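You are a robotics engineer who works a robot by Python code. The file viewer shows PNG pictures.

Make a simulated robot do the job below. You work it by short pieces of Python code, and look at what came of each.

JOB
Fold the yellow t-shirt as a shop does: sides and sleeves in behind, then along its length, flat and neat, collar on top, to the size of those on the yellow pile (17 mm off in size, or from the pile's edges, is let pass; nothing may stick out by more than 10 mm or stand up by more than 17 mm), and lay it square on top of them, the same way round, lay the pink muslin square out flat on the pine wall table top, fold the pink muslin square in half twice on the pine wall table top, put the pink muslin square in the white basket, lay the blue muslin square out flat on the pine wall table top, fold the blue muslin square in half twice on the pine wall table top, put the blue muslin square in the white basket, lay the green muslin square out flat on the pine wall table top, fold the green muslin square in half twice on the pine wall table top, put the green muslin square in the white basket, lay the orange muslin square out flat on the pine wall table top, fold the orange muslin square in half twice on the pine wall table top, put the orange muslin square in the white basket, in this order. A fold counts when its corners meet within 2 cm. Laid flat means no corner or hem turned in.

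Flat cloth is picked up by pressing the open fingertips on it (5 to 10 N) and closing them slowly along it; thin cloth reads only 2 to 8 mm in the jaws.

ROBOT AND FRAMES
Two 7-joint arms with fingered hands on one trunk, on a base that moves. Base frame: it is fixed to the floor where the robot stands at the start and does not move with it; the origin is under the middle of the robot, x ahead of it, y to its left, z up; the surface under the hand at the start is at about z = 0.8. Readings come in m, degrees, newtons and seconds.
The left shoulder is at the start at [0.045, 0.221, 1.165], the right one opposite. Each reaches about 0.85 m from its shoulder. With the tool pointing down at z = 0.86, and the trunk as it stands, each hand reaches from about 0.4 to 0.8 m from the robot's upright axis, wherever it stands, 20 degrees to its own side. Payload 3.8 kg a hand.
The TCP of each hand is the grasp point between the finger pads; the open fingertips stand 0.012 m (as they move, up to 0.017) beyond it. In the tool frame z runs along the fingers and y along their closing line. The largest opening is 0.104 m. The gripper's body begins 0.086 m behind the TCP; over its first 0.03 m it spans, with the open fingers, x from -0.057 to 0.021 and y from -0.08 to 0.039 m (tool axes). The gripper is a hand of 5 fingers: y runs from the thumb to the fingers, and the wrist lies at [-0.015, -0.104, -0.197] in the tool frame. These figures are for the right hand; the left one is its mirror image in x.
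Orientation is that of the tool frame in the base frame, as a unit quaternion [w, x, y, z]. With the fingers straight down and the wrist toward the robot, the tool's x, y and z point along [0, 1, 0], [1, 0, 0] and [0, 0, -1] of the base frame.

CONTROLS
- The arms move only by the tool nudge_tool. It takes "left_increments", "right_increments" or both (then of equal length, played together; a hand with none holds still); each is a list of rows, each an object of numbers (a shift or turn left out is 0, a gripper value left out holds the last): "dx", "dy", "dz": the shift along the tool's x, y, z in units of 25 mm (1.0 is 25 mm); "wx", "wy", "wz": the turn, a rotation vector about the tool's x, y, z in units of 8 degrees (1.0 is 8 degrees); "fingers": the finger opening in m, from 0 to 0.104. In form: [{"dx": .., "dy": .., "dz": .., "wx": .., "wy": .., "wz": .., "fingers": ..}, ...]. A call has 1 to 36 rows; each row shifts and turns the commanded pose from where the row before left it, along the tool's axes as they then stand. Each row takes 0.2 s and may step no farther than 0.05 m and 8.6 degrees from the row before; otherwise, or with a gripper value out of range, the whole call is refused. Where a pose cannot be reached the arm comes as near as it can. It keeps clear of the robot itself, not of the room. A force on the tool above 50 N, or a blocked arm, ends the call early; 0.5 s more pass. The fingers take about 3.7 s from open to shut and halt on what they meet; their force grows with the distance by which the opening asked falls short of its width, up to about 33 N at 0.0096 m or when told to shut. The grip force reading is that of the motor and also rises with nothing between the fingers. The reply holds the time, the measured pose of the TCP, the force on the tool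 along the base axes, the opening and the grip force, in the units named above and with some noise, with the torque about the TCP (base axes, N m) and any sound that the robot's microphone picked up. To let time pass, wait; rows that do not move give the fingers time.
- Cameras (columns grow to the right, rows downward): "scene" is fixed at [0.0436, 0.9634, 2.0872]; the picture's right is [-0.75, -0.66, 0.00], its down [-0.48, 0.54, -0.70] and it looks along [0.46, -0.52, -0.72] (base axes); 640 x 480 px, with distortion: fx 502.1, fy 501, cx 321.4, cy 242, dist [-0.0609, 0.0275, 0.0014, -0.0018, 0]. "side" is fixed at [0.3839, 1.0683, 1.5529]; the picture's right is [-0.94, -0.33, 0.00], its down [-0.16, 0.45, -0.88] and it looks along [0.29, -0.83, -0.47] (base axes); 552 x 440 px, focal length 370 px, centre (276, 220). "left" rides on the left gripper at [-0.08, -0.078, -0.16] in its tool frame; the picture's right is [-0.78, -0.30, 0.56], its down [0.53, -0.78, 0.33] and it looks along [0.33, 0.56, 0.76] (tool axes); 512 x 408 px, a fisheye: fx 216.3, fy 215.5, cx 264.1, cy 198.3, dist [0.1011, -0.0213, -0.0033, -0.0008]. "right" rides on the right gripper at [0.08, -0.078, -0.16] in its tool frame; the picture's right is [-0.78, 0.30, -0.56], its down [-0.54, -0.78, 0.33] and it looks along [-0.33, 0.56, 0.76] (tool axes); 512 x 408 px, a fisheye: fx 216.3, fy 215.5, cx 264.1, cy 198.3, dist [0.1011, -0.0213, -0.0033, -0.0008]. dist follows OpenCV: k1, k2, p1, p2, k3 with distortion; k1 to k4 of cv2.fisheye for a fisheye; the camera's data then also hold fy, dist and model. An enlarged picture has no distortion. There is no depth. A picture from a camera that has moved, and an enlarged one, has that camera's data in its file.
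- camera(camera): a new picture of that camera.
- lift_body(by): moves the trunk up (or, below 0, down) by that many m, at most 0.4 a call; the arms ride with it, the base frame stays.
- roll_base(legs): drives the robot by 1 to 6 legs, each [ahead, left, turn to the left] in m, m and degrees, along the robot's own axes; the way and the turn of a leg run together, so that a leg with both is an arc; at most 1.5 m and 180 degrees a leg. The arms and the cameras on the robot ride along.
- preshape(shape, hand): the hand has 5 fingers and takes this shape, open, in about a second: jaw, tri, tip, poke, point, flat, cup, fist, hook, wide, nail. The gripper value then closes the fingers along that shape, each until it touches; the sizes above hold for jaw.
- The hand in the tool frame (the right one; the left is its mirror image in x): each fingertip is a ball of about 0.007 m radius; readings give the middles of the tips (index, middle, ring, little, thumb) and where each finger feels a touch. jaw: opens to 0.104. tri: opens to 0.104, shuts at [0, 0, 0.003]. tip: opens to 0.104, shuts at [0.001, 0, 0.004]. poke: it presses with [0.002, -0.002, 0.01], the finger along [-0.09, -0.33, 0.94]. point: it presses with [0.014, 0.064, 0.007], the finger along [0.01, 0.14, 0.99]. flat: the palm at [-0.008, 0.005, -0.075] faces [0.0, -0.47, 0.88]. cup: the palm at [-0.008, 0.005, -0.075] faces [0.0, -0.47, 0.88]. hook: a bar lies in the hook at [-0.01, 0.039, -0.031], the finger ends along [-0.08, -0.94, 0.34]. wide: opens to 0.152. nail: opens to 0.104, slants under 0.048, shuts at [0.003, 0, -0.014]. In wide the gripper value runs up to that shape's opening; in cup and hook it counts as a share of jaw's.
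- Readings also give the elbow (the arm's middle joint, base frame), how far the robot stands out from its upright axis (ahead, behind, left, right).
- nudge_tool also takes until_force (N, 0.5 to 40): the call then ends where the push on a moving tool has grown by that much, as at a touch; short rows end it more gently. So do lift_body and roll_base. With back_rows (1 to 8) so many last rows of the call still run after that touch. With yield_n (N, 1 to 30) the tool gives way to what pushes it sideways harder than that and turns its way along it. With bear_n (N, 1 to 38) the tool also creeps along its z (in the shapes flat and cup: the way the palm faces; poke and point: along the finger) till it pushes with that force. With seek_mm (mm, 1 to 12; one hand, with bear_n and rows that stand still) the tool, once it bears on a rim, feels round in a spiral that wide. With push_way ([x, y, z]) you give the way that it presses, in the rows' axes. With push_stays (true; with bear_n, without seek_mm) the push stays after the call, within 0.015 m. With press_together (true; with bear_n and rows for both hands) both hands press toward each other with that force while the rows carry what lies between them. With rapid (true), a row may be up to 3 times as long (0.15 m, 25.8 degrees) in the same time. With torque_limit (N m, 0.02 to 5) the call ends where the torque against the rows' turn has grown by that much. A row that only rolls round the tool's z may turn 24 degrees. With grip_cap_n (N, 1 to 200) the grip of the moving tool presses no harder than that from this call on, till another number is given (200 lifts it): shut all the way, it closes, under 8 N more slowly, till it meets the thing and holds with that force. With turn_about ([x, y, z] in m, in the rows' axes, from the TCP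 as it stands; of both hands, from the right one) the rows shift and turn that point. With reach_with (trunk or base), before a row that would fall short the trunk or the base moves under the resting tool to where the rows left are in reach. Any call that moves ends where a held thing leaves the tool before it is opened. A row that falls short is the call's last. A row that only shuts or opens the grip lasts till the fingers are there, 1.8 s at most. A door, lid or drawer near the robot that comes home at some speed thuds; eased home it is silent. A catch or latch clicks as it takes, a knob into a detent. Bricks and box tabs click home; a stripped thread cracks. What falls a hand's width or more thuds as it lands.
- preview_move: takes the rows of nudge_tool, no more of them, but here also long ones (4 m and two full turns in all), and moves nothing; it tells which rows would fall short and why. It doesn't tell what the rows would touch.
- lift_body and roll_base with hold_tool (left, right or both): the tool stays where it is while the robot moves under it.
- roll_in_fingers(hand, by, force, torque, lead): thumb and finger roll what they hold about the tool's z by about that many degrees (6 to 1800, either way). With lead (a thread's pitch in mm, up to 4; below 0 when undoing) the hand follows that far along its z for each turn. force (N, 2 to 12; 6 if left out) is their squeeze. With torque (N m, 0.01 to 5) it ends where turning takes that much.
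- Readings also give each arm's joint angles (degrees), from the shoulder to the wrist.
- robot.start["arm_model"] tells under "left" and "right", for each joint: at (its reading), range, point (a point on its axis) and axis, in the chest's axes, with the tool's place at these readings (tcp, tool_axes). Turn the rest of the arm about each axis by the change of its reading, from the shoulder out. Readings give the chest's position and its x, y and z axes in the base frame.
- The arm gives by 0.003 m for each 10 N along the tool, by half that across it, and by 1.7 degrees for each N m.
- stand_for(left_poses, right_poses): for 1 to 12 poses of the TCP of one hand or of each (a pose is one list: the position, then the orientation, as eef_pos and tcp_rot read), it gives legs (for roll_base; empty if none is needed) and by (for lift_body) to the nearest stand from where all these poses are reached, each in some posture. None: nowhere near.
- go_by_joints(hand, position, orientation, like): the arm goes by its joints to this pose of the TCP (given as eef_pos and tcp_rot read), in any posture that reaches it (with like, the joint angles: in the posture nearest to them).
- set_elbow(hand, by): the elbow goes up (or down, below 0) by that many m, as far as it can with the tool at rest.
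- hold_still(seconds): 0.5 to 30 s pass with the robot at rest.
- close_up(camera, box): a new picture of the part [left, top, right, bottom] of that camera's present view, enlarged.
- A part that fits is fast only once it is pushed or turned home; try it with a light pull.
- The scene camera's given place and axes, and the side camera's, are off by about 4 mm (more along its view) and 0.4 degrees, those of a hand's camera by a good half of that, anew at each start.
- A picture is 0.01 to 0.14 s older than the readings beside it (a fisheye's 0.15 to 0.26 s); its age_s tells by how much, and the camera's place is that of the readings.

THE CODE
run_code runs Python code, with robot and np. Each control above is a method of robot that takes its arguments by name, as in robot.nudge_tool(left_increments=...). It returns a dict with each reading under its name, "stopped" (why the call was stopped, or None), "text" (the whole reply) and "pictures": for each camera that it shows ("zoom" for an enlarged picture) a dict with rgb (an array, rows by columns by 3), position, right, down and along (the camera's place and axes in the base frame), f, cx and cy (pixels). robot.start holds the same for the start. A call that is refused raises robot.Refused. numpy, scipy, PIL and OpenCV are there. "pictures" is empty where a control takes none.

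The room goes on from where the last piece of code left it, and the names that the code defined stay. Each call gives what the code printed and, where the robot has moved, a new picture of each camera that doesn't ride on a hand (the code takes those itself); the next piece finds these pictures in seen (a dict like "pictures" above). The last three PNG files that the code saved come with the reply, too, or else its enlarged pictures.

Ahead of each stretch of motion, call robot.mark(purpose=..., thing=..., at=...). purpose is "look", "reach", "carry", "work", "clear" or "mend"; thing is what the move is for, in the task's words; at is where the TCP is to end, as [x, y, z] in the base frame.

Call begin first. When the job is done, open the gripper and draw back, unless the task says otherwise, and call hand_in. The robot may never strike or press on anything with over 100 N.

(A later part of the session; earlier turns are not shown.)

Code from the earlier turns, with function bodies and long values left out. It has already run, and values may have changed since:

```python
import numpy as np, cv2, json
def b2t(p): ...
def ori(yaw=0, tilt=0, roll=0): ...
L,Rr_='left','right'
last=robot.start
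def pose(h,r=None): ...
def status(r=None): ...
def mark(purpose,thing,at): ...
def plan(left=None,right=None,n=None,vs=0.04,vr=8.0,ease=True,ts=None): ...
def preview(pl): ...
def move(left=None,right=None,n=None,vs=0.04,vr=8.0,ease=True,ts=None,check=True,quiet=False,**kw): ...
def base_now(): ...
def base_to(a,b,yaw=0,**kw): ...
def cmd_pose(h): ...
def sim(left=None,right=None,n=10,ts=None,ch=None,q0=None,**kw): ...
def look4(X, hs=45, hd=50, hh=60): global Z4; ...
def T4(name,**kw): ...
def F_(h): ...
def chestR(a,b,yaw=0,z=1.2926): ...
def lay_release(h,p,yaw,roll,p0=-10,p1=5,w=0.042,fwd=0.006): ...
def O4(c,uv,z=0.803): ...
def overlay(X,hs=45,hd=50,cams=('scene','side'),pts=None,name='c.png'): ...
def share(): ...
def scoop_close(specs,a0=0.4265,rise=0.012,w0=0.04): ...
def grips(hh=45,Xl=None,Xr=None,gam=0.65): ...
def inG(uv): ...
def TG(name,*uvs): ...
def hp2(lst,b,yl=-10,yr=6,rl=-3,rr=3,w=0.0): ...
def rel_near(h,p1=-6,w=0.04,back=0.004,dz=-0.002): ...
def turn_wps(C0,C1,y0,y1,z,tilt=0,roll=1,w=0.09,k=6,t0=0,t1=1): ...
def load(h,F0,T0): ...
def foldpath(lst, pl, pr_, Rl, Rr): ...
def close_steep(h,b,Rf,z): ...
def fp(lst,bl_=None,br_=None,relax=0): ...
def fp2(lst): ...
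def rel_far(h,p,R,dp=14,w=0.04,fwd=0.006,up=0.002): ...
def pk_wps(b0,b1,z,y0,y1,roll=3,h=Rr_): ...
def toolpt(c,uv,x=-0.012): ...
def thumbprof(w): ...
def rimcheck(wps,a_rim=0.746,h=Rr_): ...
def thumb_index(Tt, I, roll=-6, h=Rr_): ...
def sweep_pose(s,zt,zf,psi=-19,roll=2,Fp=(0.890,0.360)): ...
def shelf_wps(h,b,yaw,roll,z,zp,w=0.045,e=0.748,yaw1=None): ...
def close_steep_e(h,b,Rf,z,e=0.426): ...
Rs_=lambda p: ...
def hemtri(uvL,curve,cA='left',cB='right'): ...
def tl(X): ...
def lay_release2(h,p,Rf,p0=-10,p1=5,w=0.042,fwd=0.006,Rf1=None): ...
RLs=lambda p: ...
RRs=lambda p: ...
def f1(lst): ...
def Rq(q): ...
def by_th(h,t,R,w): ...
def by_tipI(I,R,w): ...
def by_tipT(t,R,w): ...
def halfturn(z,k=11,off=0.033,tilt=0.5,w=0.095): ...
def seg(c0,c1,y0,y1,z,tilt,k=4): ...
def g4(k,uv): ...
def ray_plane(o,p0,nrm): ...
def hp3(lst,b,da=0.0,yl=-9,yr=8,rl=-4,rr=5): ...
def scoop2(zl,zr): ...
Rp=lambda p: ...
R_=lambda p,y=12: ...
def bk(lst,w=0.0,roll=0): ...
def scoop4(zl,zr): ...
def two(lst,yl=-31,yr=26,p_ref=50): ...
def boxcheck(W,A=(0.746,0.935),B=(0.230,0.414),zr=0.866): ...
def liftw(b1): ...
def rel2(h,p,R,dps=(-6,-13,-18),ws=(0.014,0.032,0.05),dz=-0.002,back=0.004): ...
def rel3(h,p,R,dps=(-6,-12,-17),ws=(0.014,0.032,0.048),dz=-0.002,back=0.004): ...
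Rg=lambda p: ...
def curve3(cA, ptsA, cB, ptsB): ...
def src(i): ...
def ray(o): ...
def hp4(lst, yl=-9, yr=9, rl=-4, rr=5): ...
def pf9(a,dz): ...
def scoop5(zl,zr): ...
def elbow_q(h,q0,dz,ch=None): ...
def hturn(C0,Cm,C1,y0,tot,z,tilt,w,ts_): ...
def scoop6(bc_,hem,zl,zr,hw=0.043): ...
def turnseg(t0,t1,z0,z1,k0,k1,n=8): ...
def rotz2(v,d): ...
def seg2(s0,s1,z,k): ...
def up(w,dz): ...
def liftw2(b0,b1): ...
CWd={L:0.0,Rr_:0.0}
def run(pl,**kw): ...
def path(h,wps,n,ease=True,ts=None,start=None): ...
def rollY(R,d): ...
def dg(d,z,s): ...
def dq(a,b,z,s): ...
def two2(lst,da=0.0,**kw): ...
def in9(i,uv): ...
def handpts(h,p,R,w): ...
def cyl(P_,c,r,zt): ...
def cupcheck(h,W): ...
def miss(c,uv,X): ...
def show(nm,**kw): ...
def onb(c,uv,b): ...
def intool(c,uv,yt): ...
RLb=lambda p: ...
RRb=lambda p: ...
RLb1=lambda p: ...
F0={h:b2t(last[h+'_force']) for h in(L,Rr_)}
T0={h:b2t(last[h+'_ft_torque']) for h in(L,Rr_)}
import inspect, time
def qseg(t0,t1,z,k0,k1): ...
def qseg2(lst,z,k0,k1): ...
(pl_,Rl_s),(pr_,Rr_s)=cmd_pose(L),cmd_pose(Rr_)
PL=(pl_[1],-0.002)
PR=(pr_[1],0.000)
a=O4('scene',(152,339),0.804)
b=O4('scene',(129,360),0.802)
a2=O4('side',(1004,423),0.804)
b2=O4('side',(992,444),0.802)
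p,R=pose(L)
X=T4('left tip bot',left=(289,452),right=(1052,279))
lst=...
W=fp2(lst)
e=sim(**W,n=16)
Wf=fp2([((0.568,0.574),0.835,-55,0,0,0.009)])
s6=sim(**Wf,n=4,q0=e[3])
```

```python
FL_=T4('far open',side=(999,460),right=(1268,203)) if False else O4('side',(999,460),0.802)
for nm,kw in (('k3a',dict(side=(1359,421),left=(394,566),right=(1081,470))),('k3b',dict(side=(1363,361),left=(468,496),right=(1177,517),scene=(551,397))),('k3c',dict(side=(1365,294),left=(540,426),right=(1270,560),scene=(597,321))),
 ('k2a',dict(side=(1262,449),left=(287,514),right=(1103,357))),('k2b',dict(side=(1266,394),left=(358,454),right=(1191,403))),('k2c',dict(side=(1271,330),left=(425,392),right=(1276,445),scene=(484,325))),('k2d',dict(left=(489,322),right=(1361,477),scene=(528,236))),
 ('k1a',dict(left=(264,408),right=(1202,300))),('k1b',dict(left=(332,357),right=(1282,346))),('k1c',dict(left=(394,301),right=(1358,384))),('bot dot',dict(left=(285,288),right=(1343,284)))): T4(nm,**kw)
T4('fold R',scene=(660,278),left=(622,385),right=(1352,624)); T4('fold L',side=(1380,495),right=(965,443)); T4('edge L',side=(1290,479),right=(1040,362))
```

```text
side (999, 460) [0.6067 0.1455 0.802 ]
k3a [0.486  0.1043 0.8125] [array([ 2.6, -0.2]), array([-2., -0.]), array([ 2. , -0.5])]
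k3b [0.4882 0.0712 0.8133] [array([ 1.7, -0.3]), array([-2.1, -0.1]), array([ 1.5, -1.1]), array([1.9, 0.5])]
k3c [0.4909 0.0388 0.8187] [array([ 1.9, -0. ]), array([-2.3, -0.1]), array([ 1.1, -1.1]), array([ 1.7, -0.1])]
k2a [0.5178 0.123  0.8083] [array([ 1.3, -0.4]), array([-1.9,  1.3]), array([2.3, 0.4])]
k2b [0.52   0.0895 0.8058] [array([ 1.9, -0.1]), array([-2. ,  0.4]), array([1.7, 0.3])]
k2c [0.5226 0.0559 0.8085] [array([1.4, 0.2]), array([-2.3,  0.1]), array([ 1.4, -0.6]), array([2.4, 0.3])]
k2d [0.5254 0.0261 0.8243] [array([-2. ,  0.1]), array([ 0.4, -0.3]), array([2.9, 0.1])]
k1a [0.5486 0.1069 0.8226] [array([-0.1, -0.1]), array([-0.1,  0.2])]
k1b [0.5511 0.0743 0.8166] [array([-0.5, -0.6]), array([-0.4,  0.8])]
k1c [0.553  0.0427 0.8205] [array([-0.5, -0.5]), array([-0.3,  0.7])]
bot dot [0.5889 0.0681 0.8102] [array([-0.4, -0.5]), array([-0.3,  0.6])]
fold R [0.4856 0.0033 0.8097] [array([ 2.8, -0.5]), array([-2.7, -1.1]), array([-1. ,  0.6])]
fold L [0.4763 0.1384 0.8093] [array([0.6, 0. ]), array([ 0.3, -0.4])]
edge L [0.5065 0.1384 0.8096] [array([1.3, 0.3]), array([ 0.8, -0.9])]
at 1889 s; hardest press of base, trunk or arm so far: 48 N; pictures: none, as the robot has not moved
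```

```python
Wf=fp2([((0.568,0.572),0.835,-55,0,0,0.008)])
Wrel={h:[Wf[h][0]]+[(p+np.array([0,(1 if h==L else -1)*0.0015*(i+1),0]),R,w) for i,(p,R,w) in enumerate(rel_far(h,Wf[h][0][0],Wf[h][0][1],w=0.045))] for h in Wf}
e=sim(**Wrel,n=8)
if e[1][0]>0.004 and max(e[0].values())<0.001:
    mark('clear','orange muslin square',Wrel['left'][-1][0])
    r=move(**Wrel,n=13,ease=False,ts=[0.25,0.52,0.8,1])
    time.sleep(0.5)
    look4((0.545,0.075,0.82),42,45,120)
```

```text
err {'left': 0.0001, 'right': 0.0002} arm-arm (0.01, 'cam', 'cam', 0) {}
   left [  70.    9. -108.   42.   90.   -9.   25.] sw102 E [0.23 0.37 1.16]
   right [ 51.  21. -61.  55.  40. -31.  32.] sw60 E [ 0.19 -0.17  1.1 ]
t 1893.1 base [-0.054  0.132] -0.05 chest z 1.278
  left [0.5945 0.1157 0.8406] ytr [-19.4  11.3 -18.8] w 0.0416 g 0.1 F [ 0.3 -0.   0.9] E [0.23 0.37 1.16] sw100 [  70   10 -106   41   90  -10   24]
  right [0.5998 0.0299 0.8424] ytr [ 9.2  9.2 12. ] w 0.0416 g 0.1 F [ 0.5 -0.2 -0.6] E [ 0.19 -0.17  1.1 ] sw60 [ 50  21 -60  55  40 -31  32]
at 1893 s; hardest press of base, trunk or arm so far: 48 N; pictures: scene, side, a.png, b.png
```

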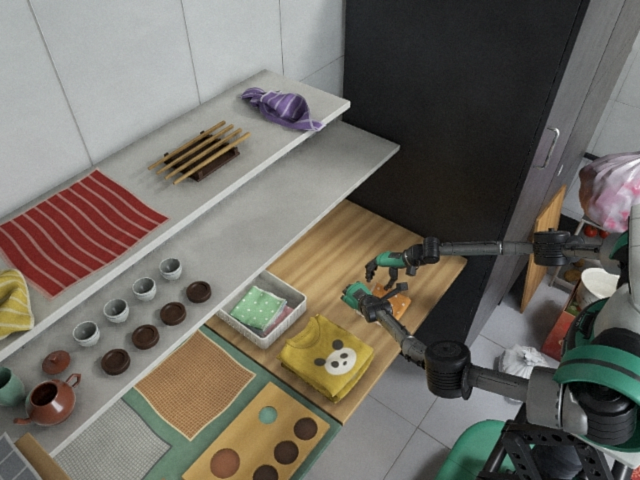

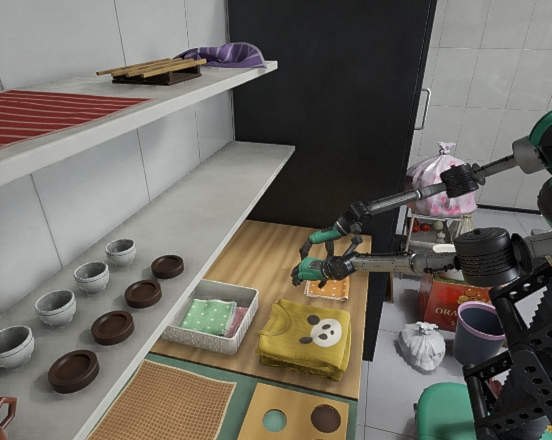

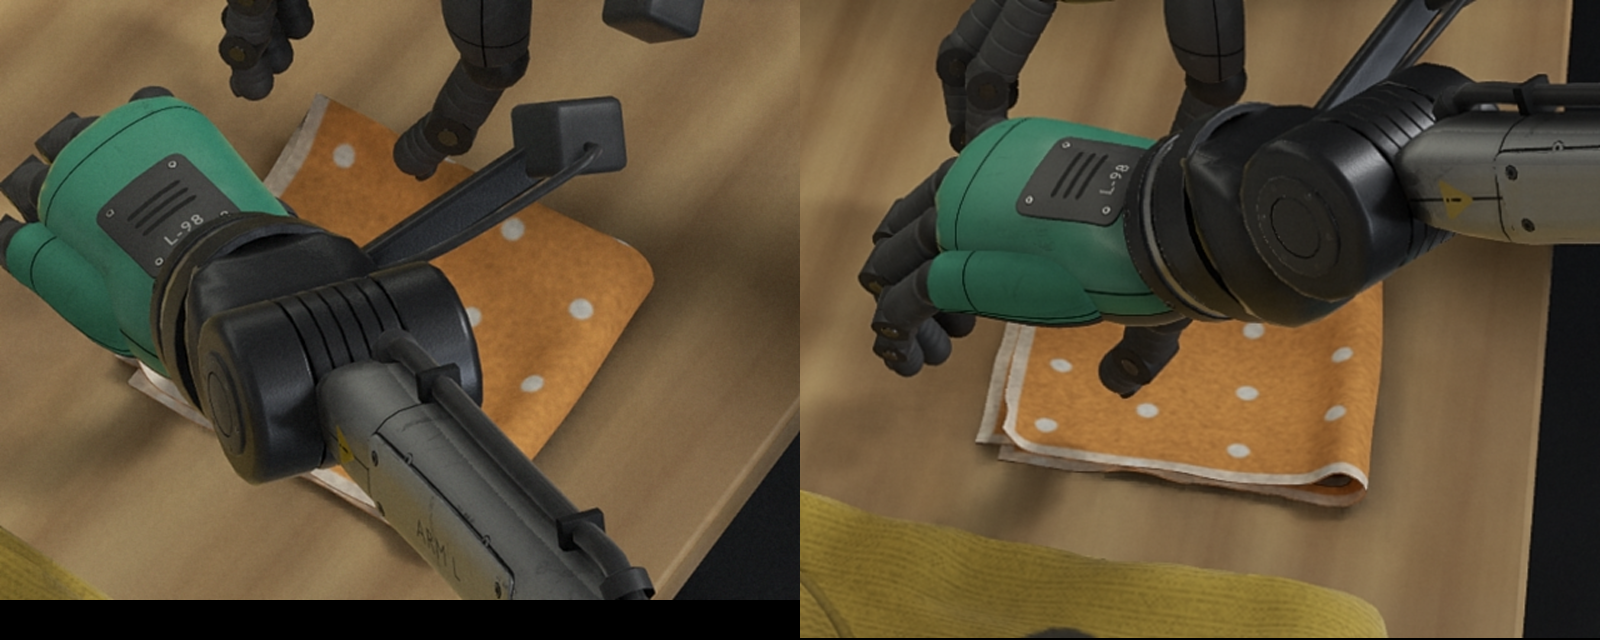

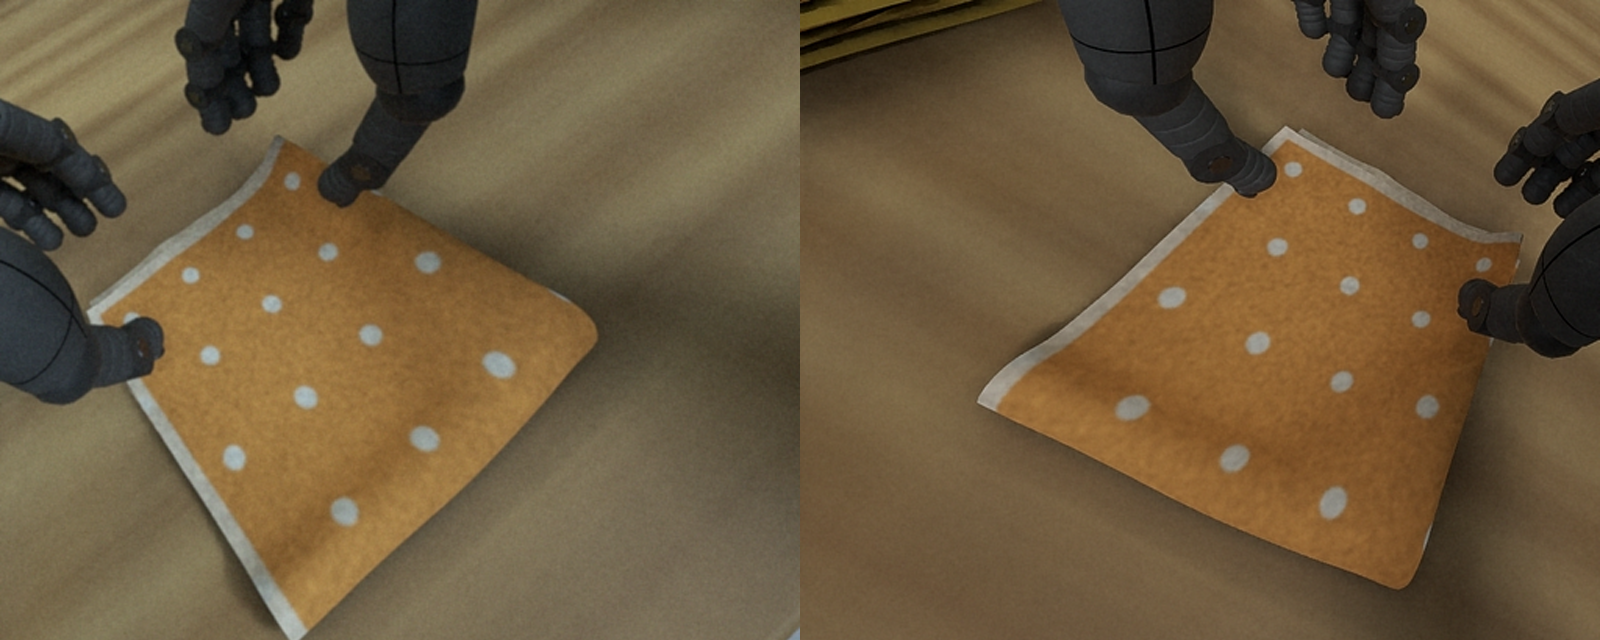

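```python
T4('foldR',scene=(654,278),left=(597,335),right=(1408,589)); T4('foldL',side=(1367,490),right=(978,402)); T4('farR',scene=(320,96),left=(279,137),right=(1522,234))
look4((0.606,0.138,0.806),14,12,32)
```

```text
foldR [0.4876 0.0029 0.8077] [array([ 3.5, -0.5]), array([-2. , -0.3]), array([-0.5, -1.8])]
foldL [0.48   0.1382 0.8104] [array([2.3, 0.3]), array([ 2.8, -2.5])]
farR [0.6145 0.0179 0.8246] [array([ 1.8, -0.2]), array([-2.6, -0.2]), array([0.2, 1.6])]
at 1893 s; hardest press of base, trunk or arm so far: 48 N; pictures: a.png, b.png
```

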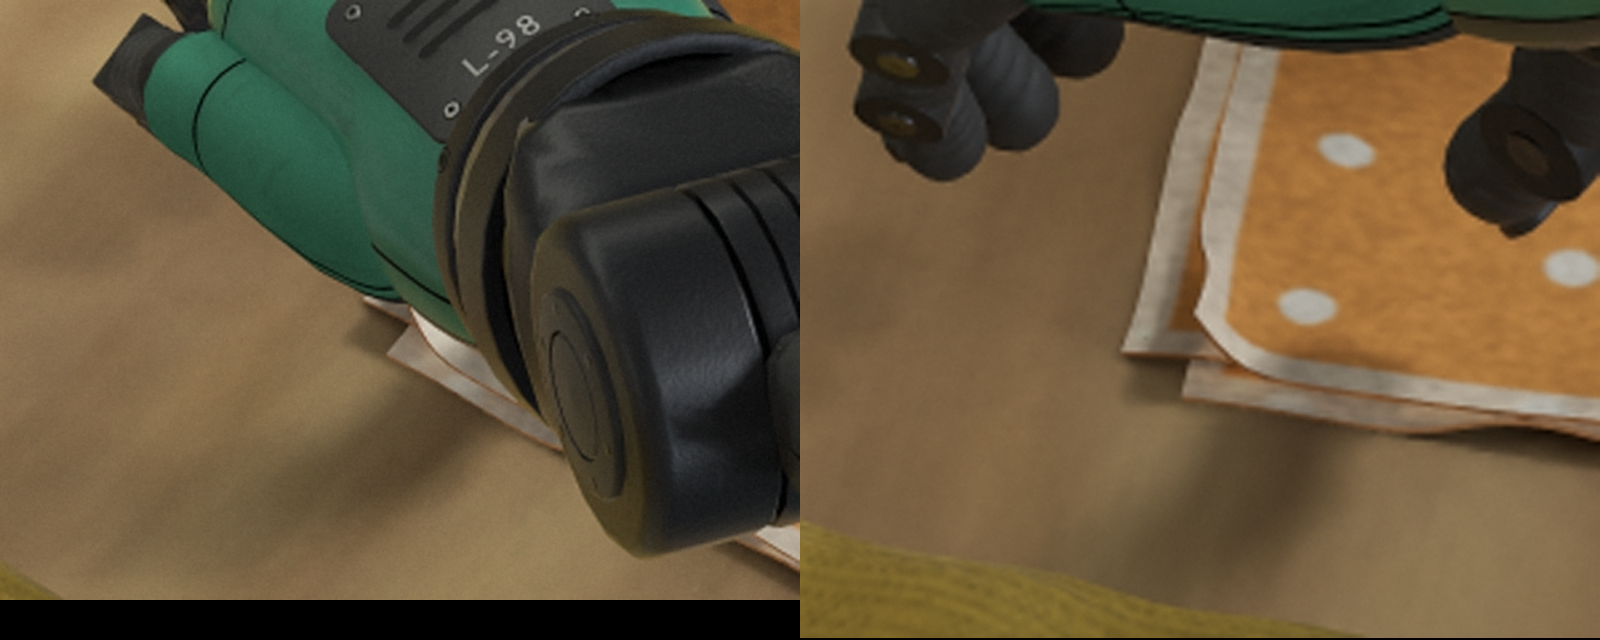

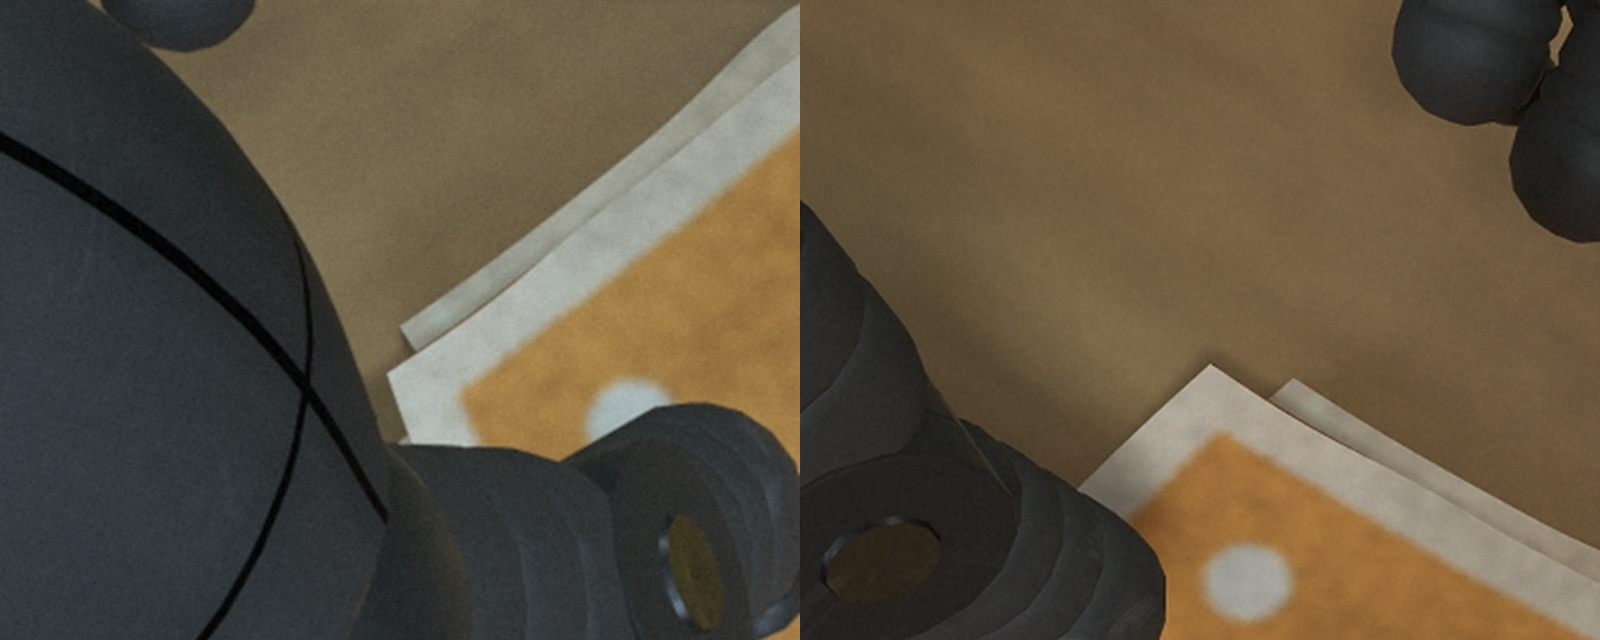

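```python
FB=T4('FB',scene=(387,353),side=(1182,396)); NT=T4('NT',scene=(363,298),side=(1121,351),left=(401,327),right=(1294,379)); NB=T4('NB',side=(1195,314),left=(387,374),right=(1211,364))
print(T4('NT fixed',scene=(363,298),side=(1121,351)),T4('NT hand',left=(401,327),right=(1294,379)),T4('NB hand',left=(387,374),right=(1211,364)))
FT=FB+np.array([-0.0025,-0.014,0.002])
P_={'FB':FB,'FT':FT,'NT':NT,'NB':NB}
for i in P_:
    print(i,[(j,round(float(np.linalg.norm(P_[i]-P_[j])),4),round(float(np.linalg.norm((P_[i]-P_[j])[:2])),4)) for j in P_ if j!=i])
```

```text
FB [0.6073 0.1441 0.8013] [array([0.6, 0.9]), array([ 0. , -0.4])]
NT [0.6163 0.1371 0.8009] [array([3.3, 2.4]), array([3.2, 1.3]), array([-10.6,   2.6]), array([11.2,  1.6])]
NB [0.606  0.1394 0.8114] [array([4.5, 0.7]), array([-9.7,  4.7]), array([10.7,  2.9])]
NT fixed [0.6169 0.1374 0.8014] [array([0.5, 0.6]), array([ 0.2, -0.2])]
NT hand [0.6098 0.135  0.8097] [array([-0.3, -0.3]), array([-0.2,  0.3])]
NB hand [0.6003 0.1373 0.8196] [array([-0.1, -0.1]), array([-0. ,  0.1])]
[0.6169 0.1374 0.8014] [0.6098 0.135  0.8097] [0.6003 0.1373 0.8196]
FB [('FT', 0.0144, 0.0142), ('NT', 0.0115, 0.0115), ('NB', 0.0113, 0.0049)]
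FT [('FB', 0.0144, 0.0142), ('NT', 0.0137, 0.0135), ('NB', 0.0124, 0.0093)]
NT [('FB', 0.0115, 0.0115), ('FT', 0.0137, 0.0135), ('NB', 0.0149, 0.0106)]
NB [('FB', 0.0113, 0.0049), ('FT', 0.0124, 0.0093), ('NT', 0.0149, 0.0106)]
at 1893 s; hardest press of base, trunk or arm so far: 48 N; pictures: none, as the robot has not moved
```

```python
Cp=np.array([0.546,0.071]); y0=88; B1=np.array([-0.018,0.175]); B0=base_now()[:2]; dB=np.array([*(B1-B0),0]); print(dB)
Wl=[((0.590,0.125,0.885),ori(-20,16,-15),0.045),((0.485,0.185,0.915),ori(-26,22,-7),0.055),((0.36,0.255,0.915),ori(-30,28,-2),0.06)]
Wr=[((0.592,0.024,0.878),ori(14,8,10),0.05),((0.552,0.015,0.875),ori(43,3,4),0.065),((Cp[0]-dB[0],Cp[1]-dB[1],0.858),ori(y0-6,1,1),0.078)]
s1=sim(left=Wl,right=Wr,n=16); print({k:v for k,v in s1[2].items() if v[0]<0.06})
ch=chestR(*B1,0,1.278)
Cm,C1=(0.524,0.064),(0.511,0.071)
Wt=hturn(Cp,Cm,C1,y0,-183,0.809,0.8,0.078,np.linspace(0,1,13))
s2=sim(right=Wt,n=36,q0=s1[3],ch=ch); print({k:v for k,v in s2[2].items() if v[0]<0.06})
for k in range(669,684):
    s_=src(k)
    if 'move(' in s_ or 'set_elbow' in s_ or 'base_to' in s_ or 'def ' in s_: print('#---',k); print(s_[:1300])
```

```text
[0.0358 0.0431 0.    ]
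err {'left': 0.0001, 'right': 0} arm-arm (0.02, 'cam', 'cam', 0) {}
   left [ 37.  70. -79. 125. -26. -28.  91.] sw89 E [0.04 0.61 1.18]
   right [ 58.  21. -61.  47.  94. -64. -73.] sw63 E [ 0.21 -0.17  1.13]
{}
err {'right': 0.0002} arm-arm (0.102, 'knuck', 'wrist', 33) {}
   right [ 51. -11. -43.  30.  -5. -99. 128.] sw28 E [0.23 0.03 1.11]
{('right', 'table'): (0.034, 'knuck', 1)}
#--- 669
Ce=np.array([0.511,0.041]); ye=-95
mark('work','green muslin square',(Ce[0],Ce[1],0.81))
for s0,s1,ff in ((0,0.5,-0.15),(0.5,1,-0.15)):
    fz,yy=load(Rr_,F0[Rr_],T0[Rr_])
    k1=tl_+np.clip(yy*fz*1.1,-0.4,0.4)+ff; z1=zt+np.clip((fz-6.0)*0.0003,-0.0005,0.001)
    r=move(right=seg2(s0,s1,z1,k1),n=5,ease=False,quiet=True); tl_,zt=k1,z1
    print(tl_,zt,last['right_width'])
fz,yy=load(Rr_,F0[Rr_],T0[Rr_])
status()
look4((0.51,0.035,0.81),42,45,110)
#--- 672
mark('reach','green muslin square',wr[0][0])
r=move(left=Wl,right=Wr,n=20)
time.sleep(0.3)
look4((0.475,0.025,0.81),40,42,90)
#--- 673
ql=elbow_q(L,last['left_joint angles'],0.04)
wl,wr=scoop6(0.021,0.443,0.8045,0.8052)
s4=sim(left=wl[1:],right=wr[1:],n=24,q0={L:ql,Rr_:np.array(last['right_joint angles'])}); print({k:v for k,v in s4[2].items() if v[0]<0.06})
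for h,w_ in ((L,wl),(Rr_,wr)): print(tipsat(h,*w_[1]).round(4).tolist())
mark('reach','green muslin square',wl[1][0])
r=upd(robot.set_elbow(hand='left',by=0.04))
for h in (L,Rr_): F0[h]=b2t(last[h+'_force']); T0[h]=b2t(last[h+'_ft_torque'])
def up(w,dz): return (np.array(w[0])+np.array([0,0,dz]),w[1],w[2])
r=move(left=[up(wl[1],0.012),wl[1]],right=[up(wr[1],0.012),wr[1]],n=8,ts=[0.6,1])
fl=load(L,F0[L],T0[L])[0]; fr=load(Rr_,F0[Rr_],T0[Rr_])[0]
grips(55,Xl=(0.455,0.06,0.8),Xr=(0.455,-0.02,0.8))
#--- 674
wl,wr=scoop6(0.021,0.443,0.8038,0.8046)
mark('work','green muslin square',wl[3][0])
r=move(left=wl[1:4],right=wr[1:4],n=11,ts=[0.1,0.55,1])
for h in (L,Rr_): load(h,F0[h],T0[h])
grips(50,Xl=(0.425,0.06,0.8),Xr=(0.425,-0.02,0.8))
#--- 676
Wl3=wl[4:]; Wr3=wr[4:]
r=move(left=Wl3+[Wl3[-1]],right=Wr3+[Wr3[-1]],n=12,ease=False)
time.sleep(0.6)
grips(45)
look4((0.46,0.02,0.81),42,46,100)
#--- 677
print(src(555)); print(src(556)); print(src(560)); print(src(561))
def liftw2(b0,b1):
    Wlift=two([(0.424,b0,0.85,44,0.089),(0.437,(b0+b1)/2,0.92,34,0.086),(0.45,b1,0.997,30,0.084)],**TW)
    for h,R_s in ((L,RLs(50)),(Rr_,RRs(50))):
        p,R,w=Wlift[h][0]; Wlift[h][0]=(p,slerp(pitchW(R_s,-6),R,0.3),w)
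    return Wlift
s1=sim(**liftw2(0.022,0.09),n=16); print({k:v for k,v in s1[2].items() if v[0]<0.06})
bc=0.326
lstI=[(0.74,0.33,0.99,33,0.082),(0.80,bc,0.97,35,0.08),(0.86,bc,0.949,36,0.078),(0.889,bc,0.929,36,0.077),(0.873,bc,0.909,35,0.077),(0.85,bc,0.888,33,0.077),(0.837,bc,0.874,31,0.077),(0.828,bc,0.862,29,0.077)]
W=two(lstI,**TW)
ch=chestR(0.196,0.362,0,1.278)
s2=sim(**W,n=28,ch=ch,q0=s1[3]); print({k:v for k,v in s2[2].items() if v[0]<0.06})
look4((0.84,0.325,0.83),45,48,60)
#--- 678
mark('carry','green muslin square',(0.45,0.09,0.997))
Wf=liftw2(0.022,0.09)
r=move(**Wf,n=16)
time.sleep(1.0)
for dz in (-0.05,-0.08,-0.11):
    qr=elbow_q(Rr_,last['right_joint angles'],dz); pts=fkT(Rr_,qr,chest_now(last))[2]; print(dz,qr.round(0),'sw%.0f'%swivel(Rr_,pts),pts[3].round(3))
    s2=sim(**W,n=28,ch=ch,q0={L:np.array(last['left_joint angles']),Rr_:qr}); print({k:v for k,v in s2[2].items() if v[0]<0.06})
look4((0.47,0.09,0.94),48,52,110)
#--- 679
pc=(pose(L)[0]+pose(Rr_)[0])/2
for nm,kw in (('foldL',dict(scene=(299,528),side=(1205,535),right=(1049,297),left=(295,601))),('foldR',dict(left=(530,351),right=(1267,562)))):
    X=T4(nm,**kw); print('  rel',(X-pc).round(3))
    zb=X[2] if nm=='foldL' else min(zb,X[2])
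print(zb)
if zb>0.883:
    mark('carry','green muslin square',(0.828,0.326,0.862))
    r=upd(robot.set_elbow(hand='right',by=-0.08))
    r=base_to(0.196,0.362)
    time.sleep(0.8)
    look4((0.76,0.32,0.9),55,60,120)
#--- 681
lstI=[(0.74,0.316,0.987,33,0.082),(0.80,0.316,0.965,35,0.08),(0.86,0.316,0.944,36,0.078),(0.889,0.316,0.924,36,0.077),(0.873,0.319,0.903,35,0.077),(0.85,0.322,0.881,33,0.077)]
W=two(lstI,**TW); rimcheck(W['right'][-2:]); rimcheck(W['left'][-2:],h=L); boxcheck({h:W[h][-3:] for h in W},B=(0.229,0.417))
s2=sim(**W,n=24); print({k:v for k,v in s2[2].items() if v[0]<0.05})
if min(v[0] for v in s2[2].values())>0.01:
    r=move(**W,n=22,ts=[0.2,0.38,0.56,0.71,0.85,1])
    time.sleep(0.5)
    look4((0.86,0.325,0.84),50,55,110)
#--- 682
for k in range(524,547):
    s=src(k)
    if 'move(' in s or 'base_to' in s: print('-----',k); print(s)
at 1893 s; hardest press of base, trunk or arm so far: 48 N; pictures: none, as the robot has not moved
```

```python
mark('reach','orange muslin square',(Cp[0],Cp[1],0.81))
r=move(left=Wl,right=Wr,n=15,quiet=True)
r=base_to(*B1,0)
F0[Rr_]=b2t(last['right_force']); T0[Rr_]=b2t(last['right_ft_torque'])
zt=0.8088; tl_=0.35; wT=0.078
Wd=[((Cp[0],Cp[1],0.825),ori(y0,tl_,1),wT),((Cp[0],Cp[1],zt),ori(y0,tl_,1),wT)]
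s2=sim(right=Wd,n=6); print({k:v for k,v in s2[2].items() if v[0]<0.07})
r=move(right=Wd,n=7,ts=[0.6,1])
load(Rr_,F0[Rr_],T0[Rr_])
look4((0.55,0.075,0.82),42,45,120)
```

```text
t 1898.4 base [-0.022  0.177] -0.45 chest z 1.278
  left [0.3941 0.2984 0.9157] ytr [-29.8  28.2  -1.8] w 0.0592 g 0.2 F [-0.5  0.1  0.9] E [0.08 0.66 1.17] sw88 [ 36  70 -77 125 -26 -28  90]
  right [0.5446 0.0733 0.859 ] ytr [82.   1.1  1.2] w 0.0801 g 0.0 F [ 0.6  0.2 -0.7] E [ 0.24 -0.12  1.13] sw61 [ 58  20 -60  46  93 -65 -73]
err {'right': 0.0014} arm-arm (0.24, 'knuck', 'palm', 0) {}
   right [ 63.   4. -58.  11.  96. -68. -98.] sw-95 E [ 0.26 -0.04  1.15]
{('right', 'table'): (0.034, 'knuck', 5)}
t 1900.4 base [-0.022  0.177] -0.45 chest z 1.278
  left [0.394  0.2986 0.9153] ytr [-29.8  28.2  -1.8] w 0.0592 g 0.1 F [0.  0.3 1. ] E [0.08 0.66 1.17] sw88 [ 36  70 -77 125 -26 -28  90]
  right [0.5458 0.0723 0.8111] ytr [88.1  0.5  0.9] w 0.0752 g 0.2 F [0.5 0.3 5.6] E [ 0.26 -0.04  1.15] sw62 [ 64   4 -64  11 103 -68 -98]
right Fz 6.3 load at tool x,y [-0.014  0.03 ]
at 1900 s; hardest press of base, trunk or arm so far: 48 N; pictures: scene, side, a.png, b.png
```

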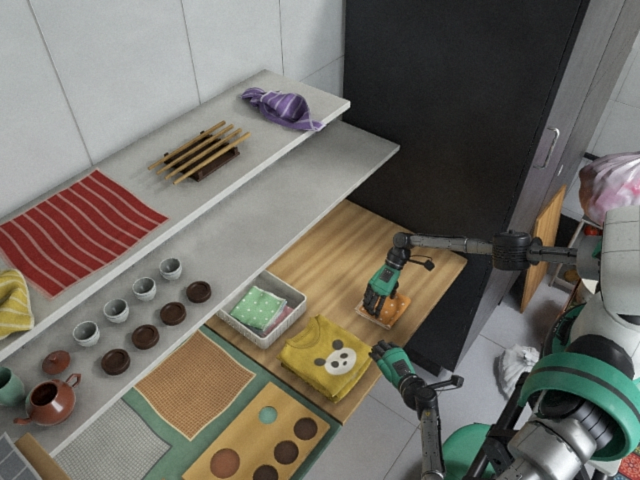

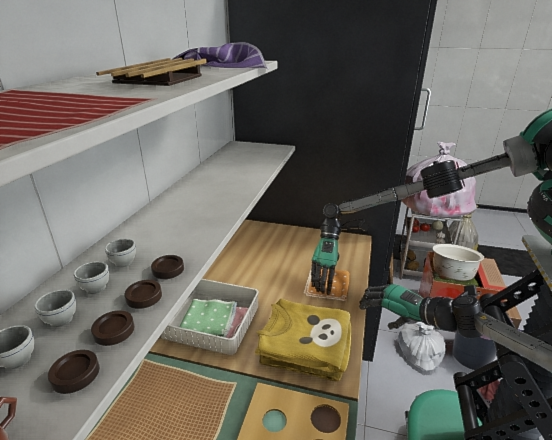

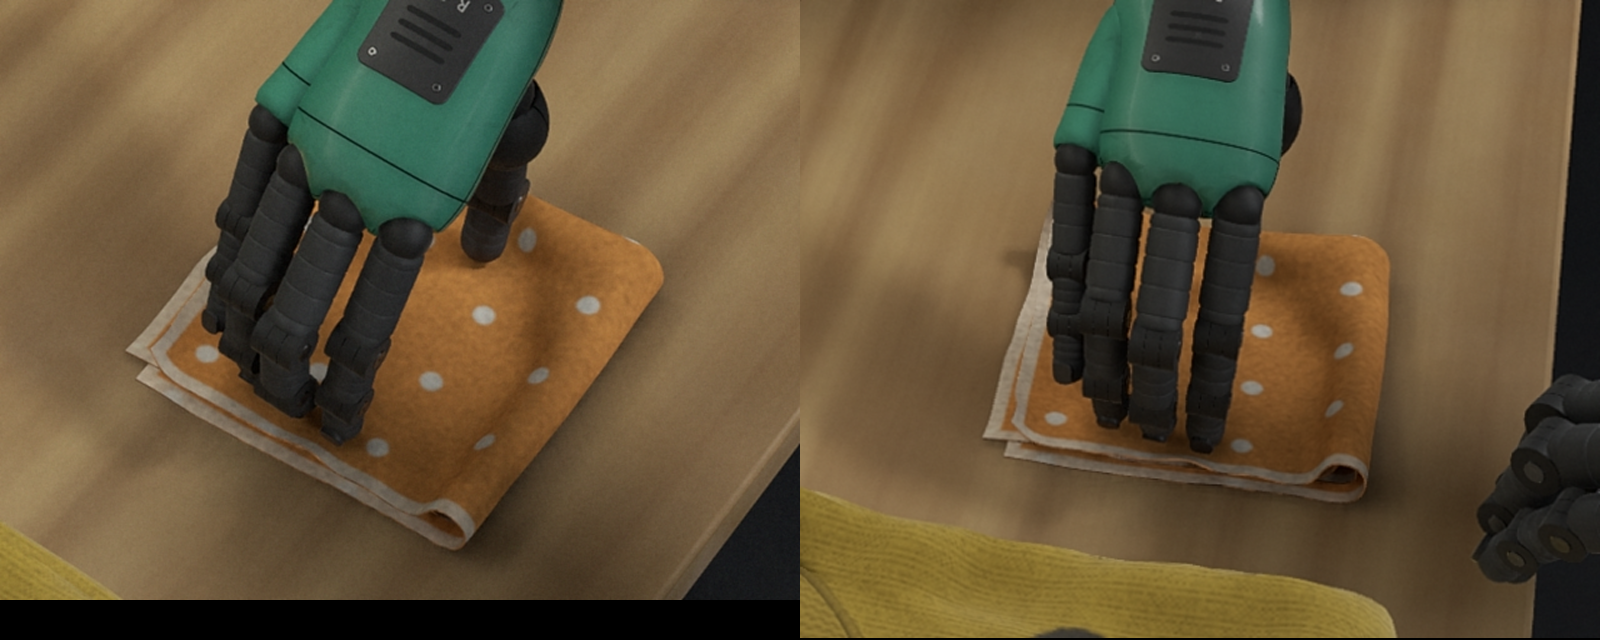

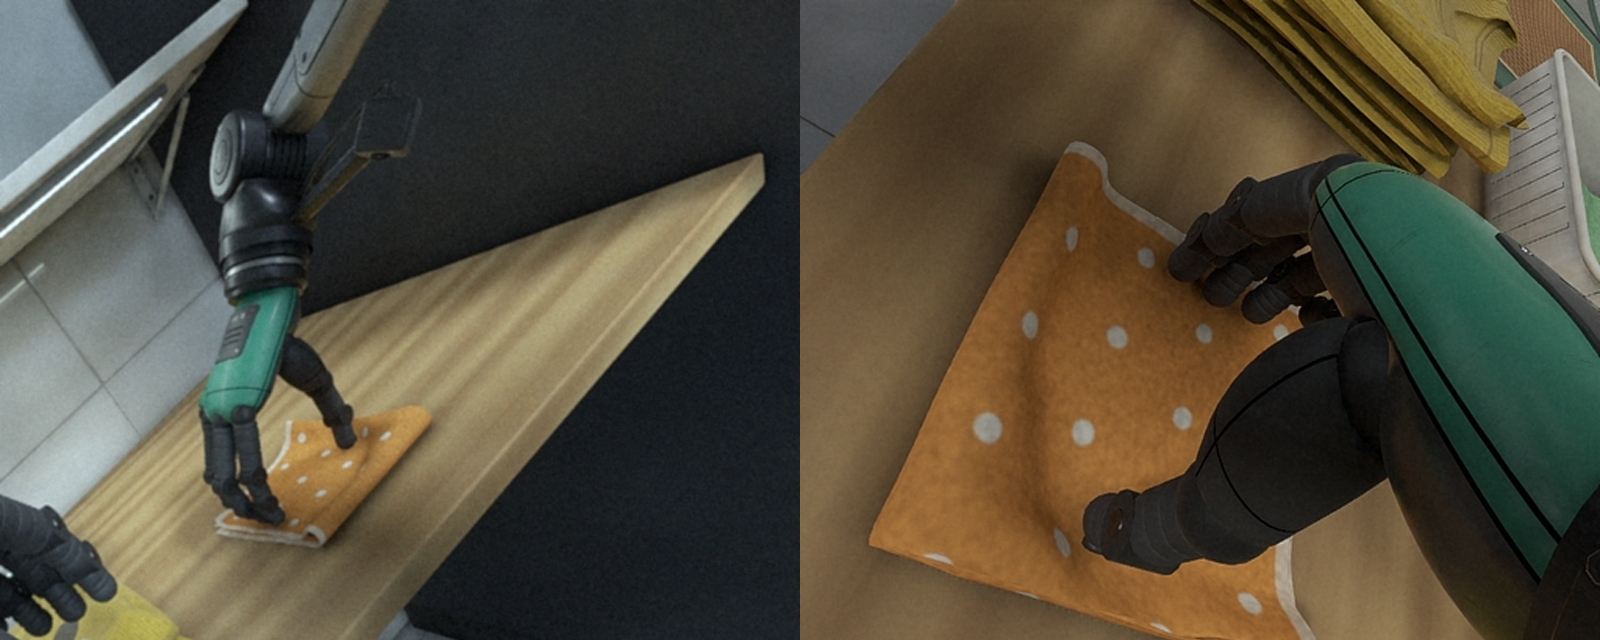

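```python
Cm,C1=(0.522,0.062),(0.510,0.068); TOT=-183
def tseg(t0,t1,z,k0,k1):
    out=[]
    for j,t in enumerate(np.linspace(t0,t1,4)[1:]): out+=hturn(Cp,Cm,C1,y0,TOT,z,k0+(k1-k0)*(j+1)/3,wT,[t])
    return out
s2=sim(right=hturn(Cp,Cm,C1,y0,TOT,0.809,0.8,0.078,np.linspace(0,1,13))[1:],n=36); print({k:v for k,v in s2[2].items() if v[0]<0.06})
if s2[0][Rr_]<0.0015 and s2[1][0]>0.01:
  mark('work','orange muslin square',(C1[0],C1[1],0.81))
  for t0,t1,ff in ((0,0.125,0.1),(0.125,0.25,0.12),(0.25,0.375,0.15),(0.375,0.5,0.15)):
    fz,yy=load(Rr_,F0[Rr_],T0[Rr_])
    k1=tl_+np.clip(yy*fz*1.1,-0.4,0.4); z1=zt+np.clip((fz-6.0)*0.0003,-0.0005,0.001)
    r=move(right=tseg(t0,t1,z1,k1,k1+ff),n=4,ease=False,quiet=True); tl_,zt=k1+ff,z1
    print(round(tl_,2),round(zt,4),last['right_width'])
  fz,yy=load(Rr_,F0[Rr_],T0[Rr_]); status()
  look4((0.522,0.062,0.81),42,45,120)
```

```text
err {'right': 0.1895} arm-arm (0.239, 'knuck', 'cam', 11) {('right', 'table'): (-0.025, 'knuck', 15)}
   right [ 67.   2. -80.   5.  67. -76. 104.] sw-100 E [ 0.27 -0.03  1.16]
{('right', 'table'): (-0.025, 'knuck', 15)}
at 1900 s; hardest press of base, trunk or arm so far: 48 N; pictures: none, as the robot has not moved
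```

```python
Wt=hturn(Cp,Cm,C1,y0,TOT,0.809,0.8,0.078,np.linspace(0,1,13))[1:]
print(preview(plan(right=Wt,n=32,ease=False))[:900])
s2=sim(right=Wt,n=36,q0={Rr_:np.array([60,12,-60,30,95,-66,-90.])}); print({k:v for k,v in s2[2].items() if v[0]<0.06})
print(robot.start['arm_model']['right']['range'])
```

```text
every row is in reach
err {'right': 0.0001} arm-arm (0.104, 'knuck', 'wrist', 32) {}
   right [ 50. -11. -41.  31.  -7. -99. 127.] sw26 E [0.23 0.03 1.11]
{('right', 'table'): (0.034, 'knuck', 2)}
[[-66.0, 170.0], [-23.0, 147.0], [-147.0, 147.0], [2.0, 144.0], [-164.0, 164.0], [-115.0, 115.0], [-172.0, 172.0]]
at 1900 s; hardest press of base, trunk or arm so far: 48 N; pictures: scene, side
```

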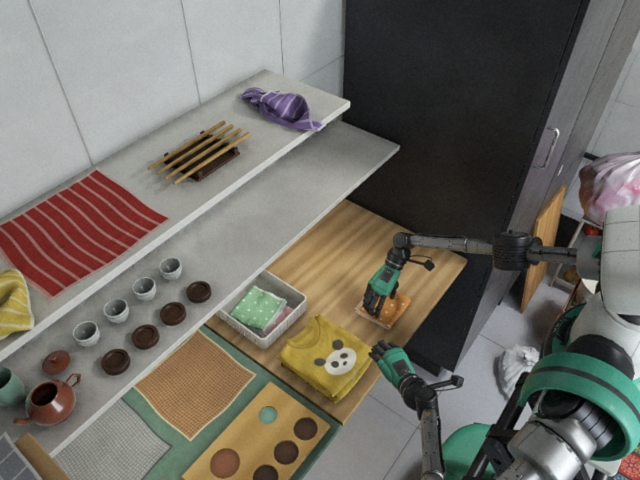

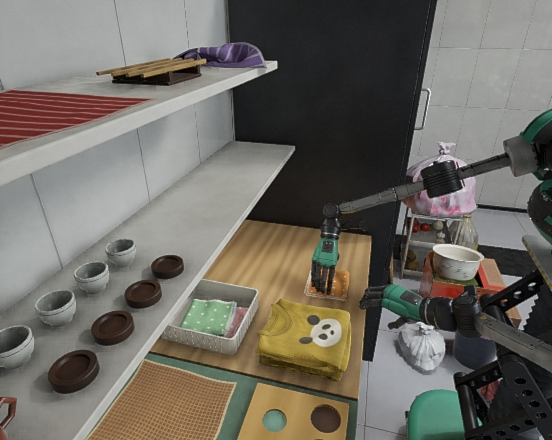

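```python
mark('work','orange muslin square',(C1[0],C1[1],0.81))
for t0,t1,ff in ((0,0.125,0.1),(0.125,0.25,0.12),(0.25,0.375,0.15),(0.375,0.5,0.15)):
    fz,yy=load(Rr_,F0[Rr_],T0[Rr_])
    k1=tl_+np.clip(yy*fz*1.1,-0.4,0.4); z1=zt+np.clip((fz-6.0)*0.0003,-0.0005,0.001)
    r=move(right=tseg(t0,t1,z1,k1,k1+ff),n=5 if t0==0 else 4,ease=False,quiet=True); tl_,zt=k1+ff,z1
    print(round(tl_,2),round(zt,4),last['right_width'])
    if r['stopped']: break
fz,yy=load(Rr_,F0[Rr_],T0[Rr_]); status()
look4((0.522,0.062,0.81),42,45,120)
```

```text
right Fz 6.3 load at tool x,y [-0.014  0.03 ]
0.66 0.8089 0.0675
right Fz 6.0 load at tool x,y [-0.003 -0.033]
0.56 0.8089 0.0801
right Fz 9.1 load at tool x,y [-0.006  0.004]
0.75 0.8098 0.0742
right Fz 6.9 load at tool x,y [-0.001  0.001]
0.91 0.8101 0.0829
right Fz 6.9 load at tool x,y [0.004 0.019]
t 1908.1 base [-0.022  0.177] -0.45 chest z 1.278
  left [0.3937 0.2986 0.9157] ytr [-29.8  28.2  -1.8] w 0.0592 g 0.1 F [-0.1  0.   0.9] E [0.08 0.66 1.17] sw88 [ 36  70 -77 125 -26 -28  90]
  right [0.5217 0.0627 0.8131] ytr [-3.2  1.   1.1] w 0.0829 g 14.3 F [ 0.3 -0.2  6.2] E [ 0.16 -0.16  1.06] sw53 [ 36  27 -57  83  12 -60  57]
at 1910 s; hardest press of base, trunk or arm so far: 48 N; pictures: scene, side, a.png, b.png
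```

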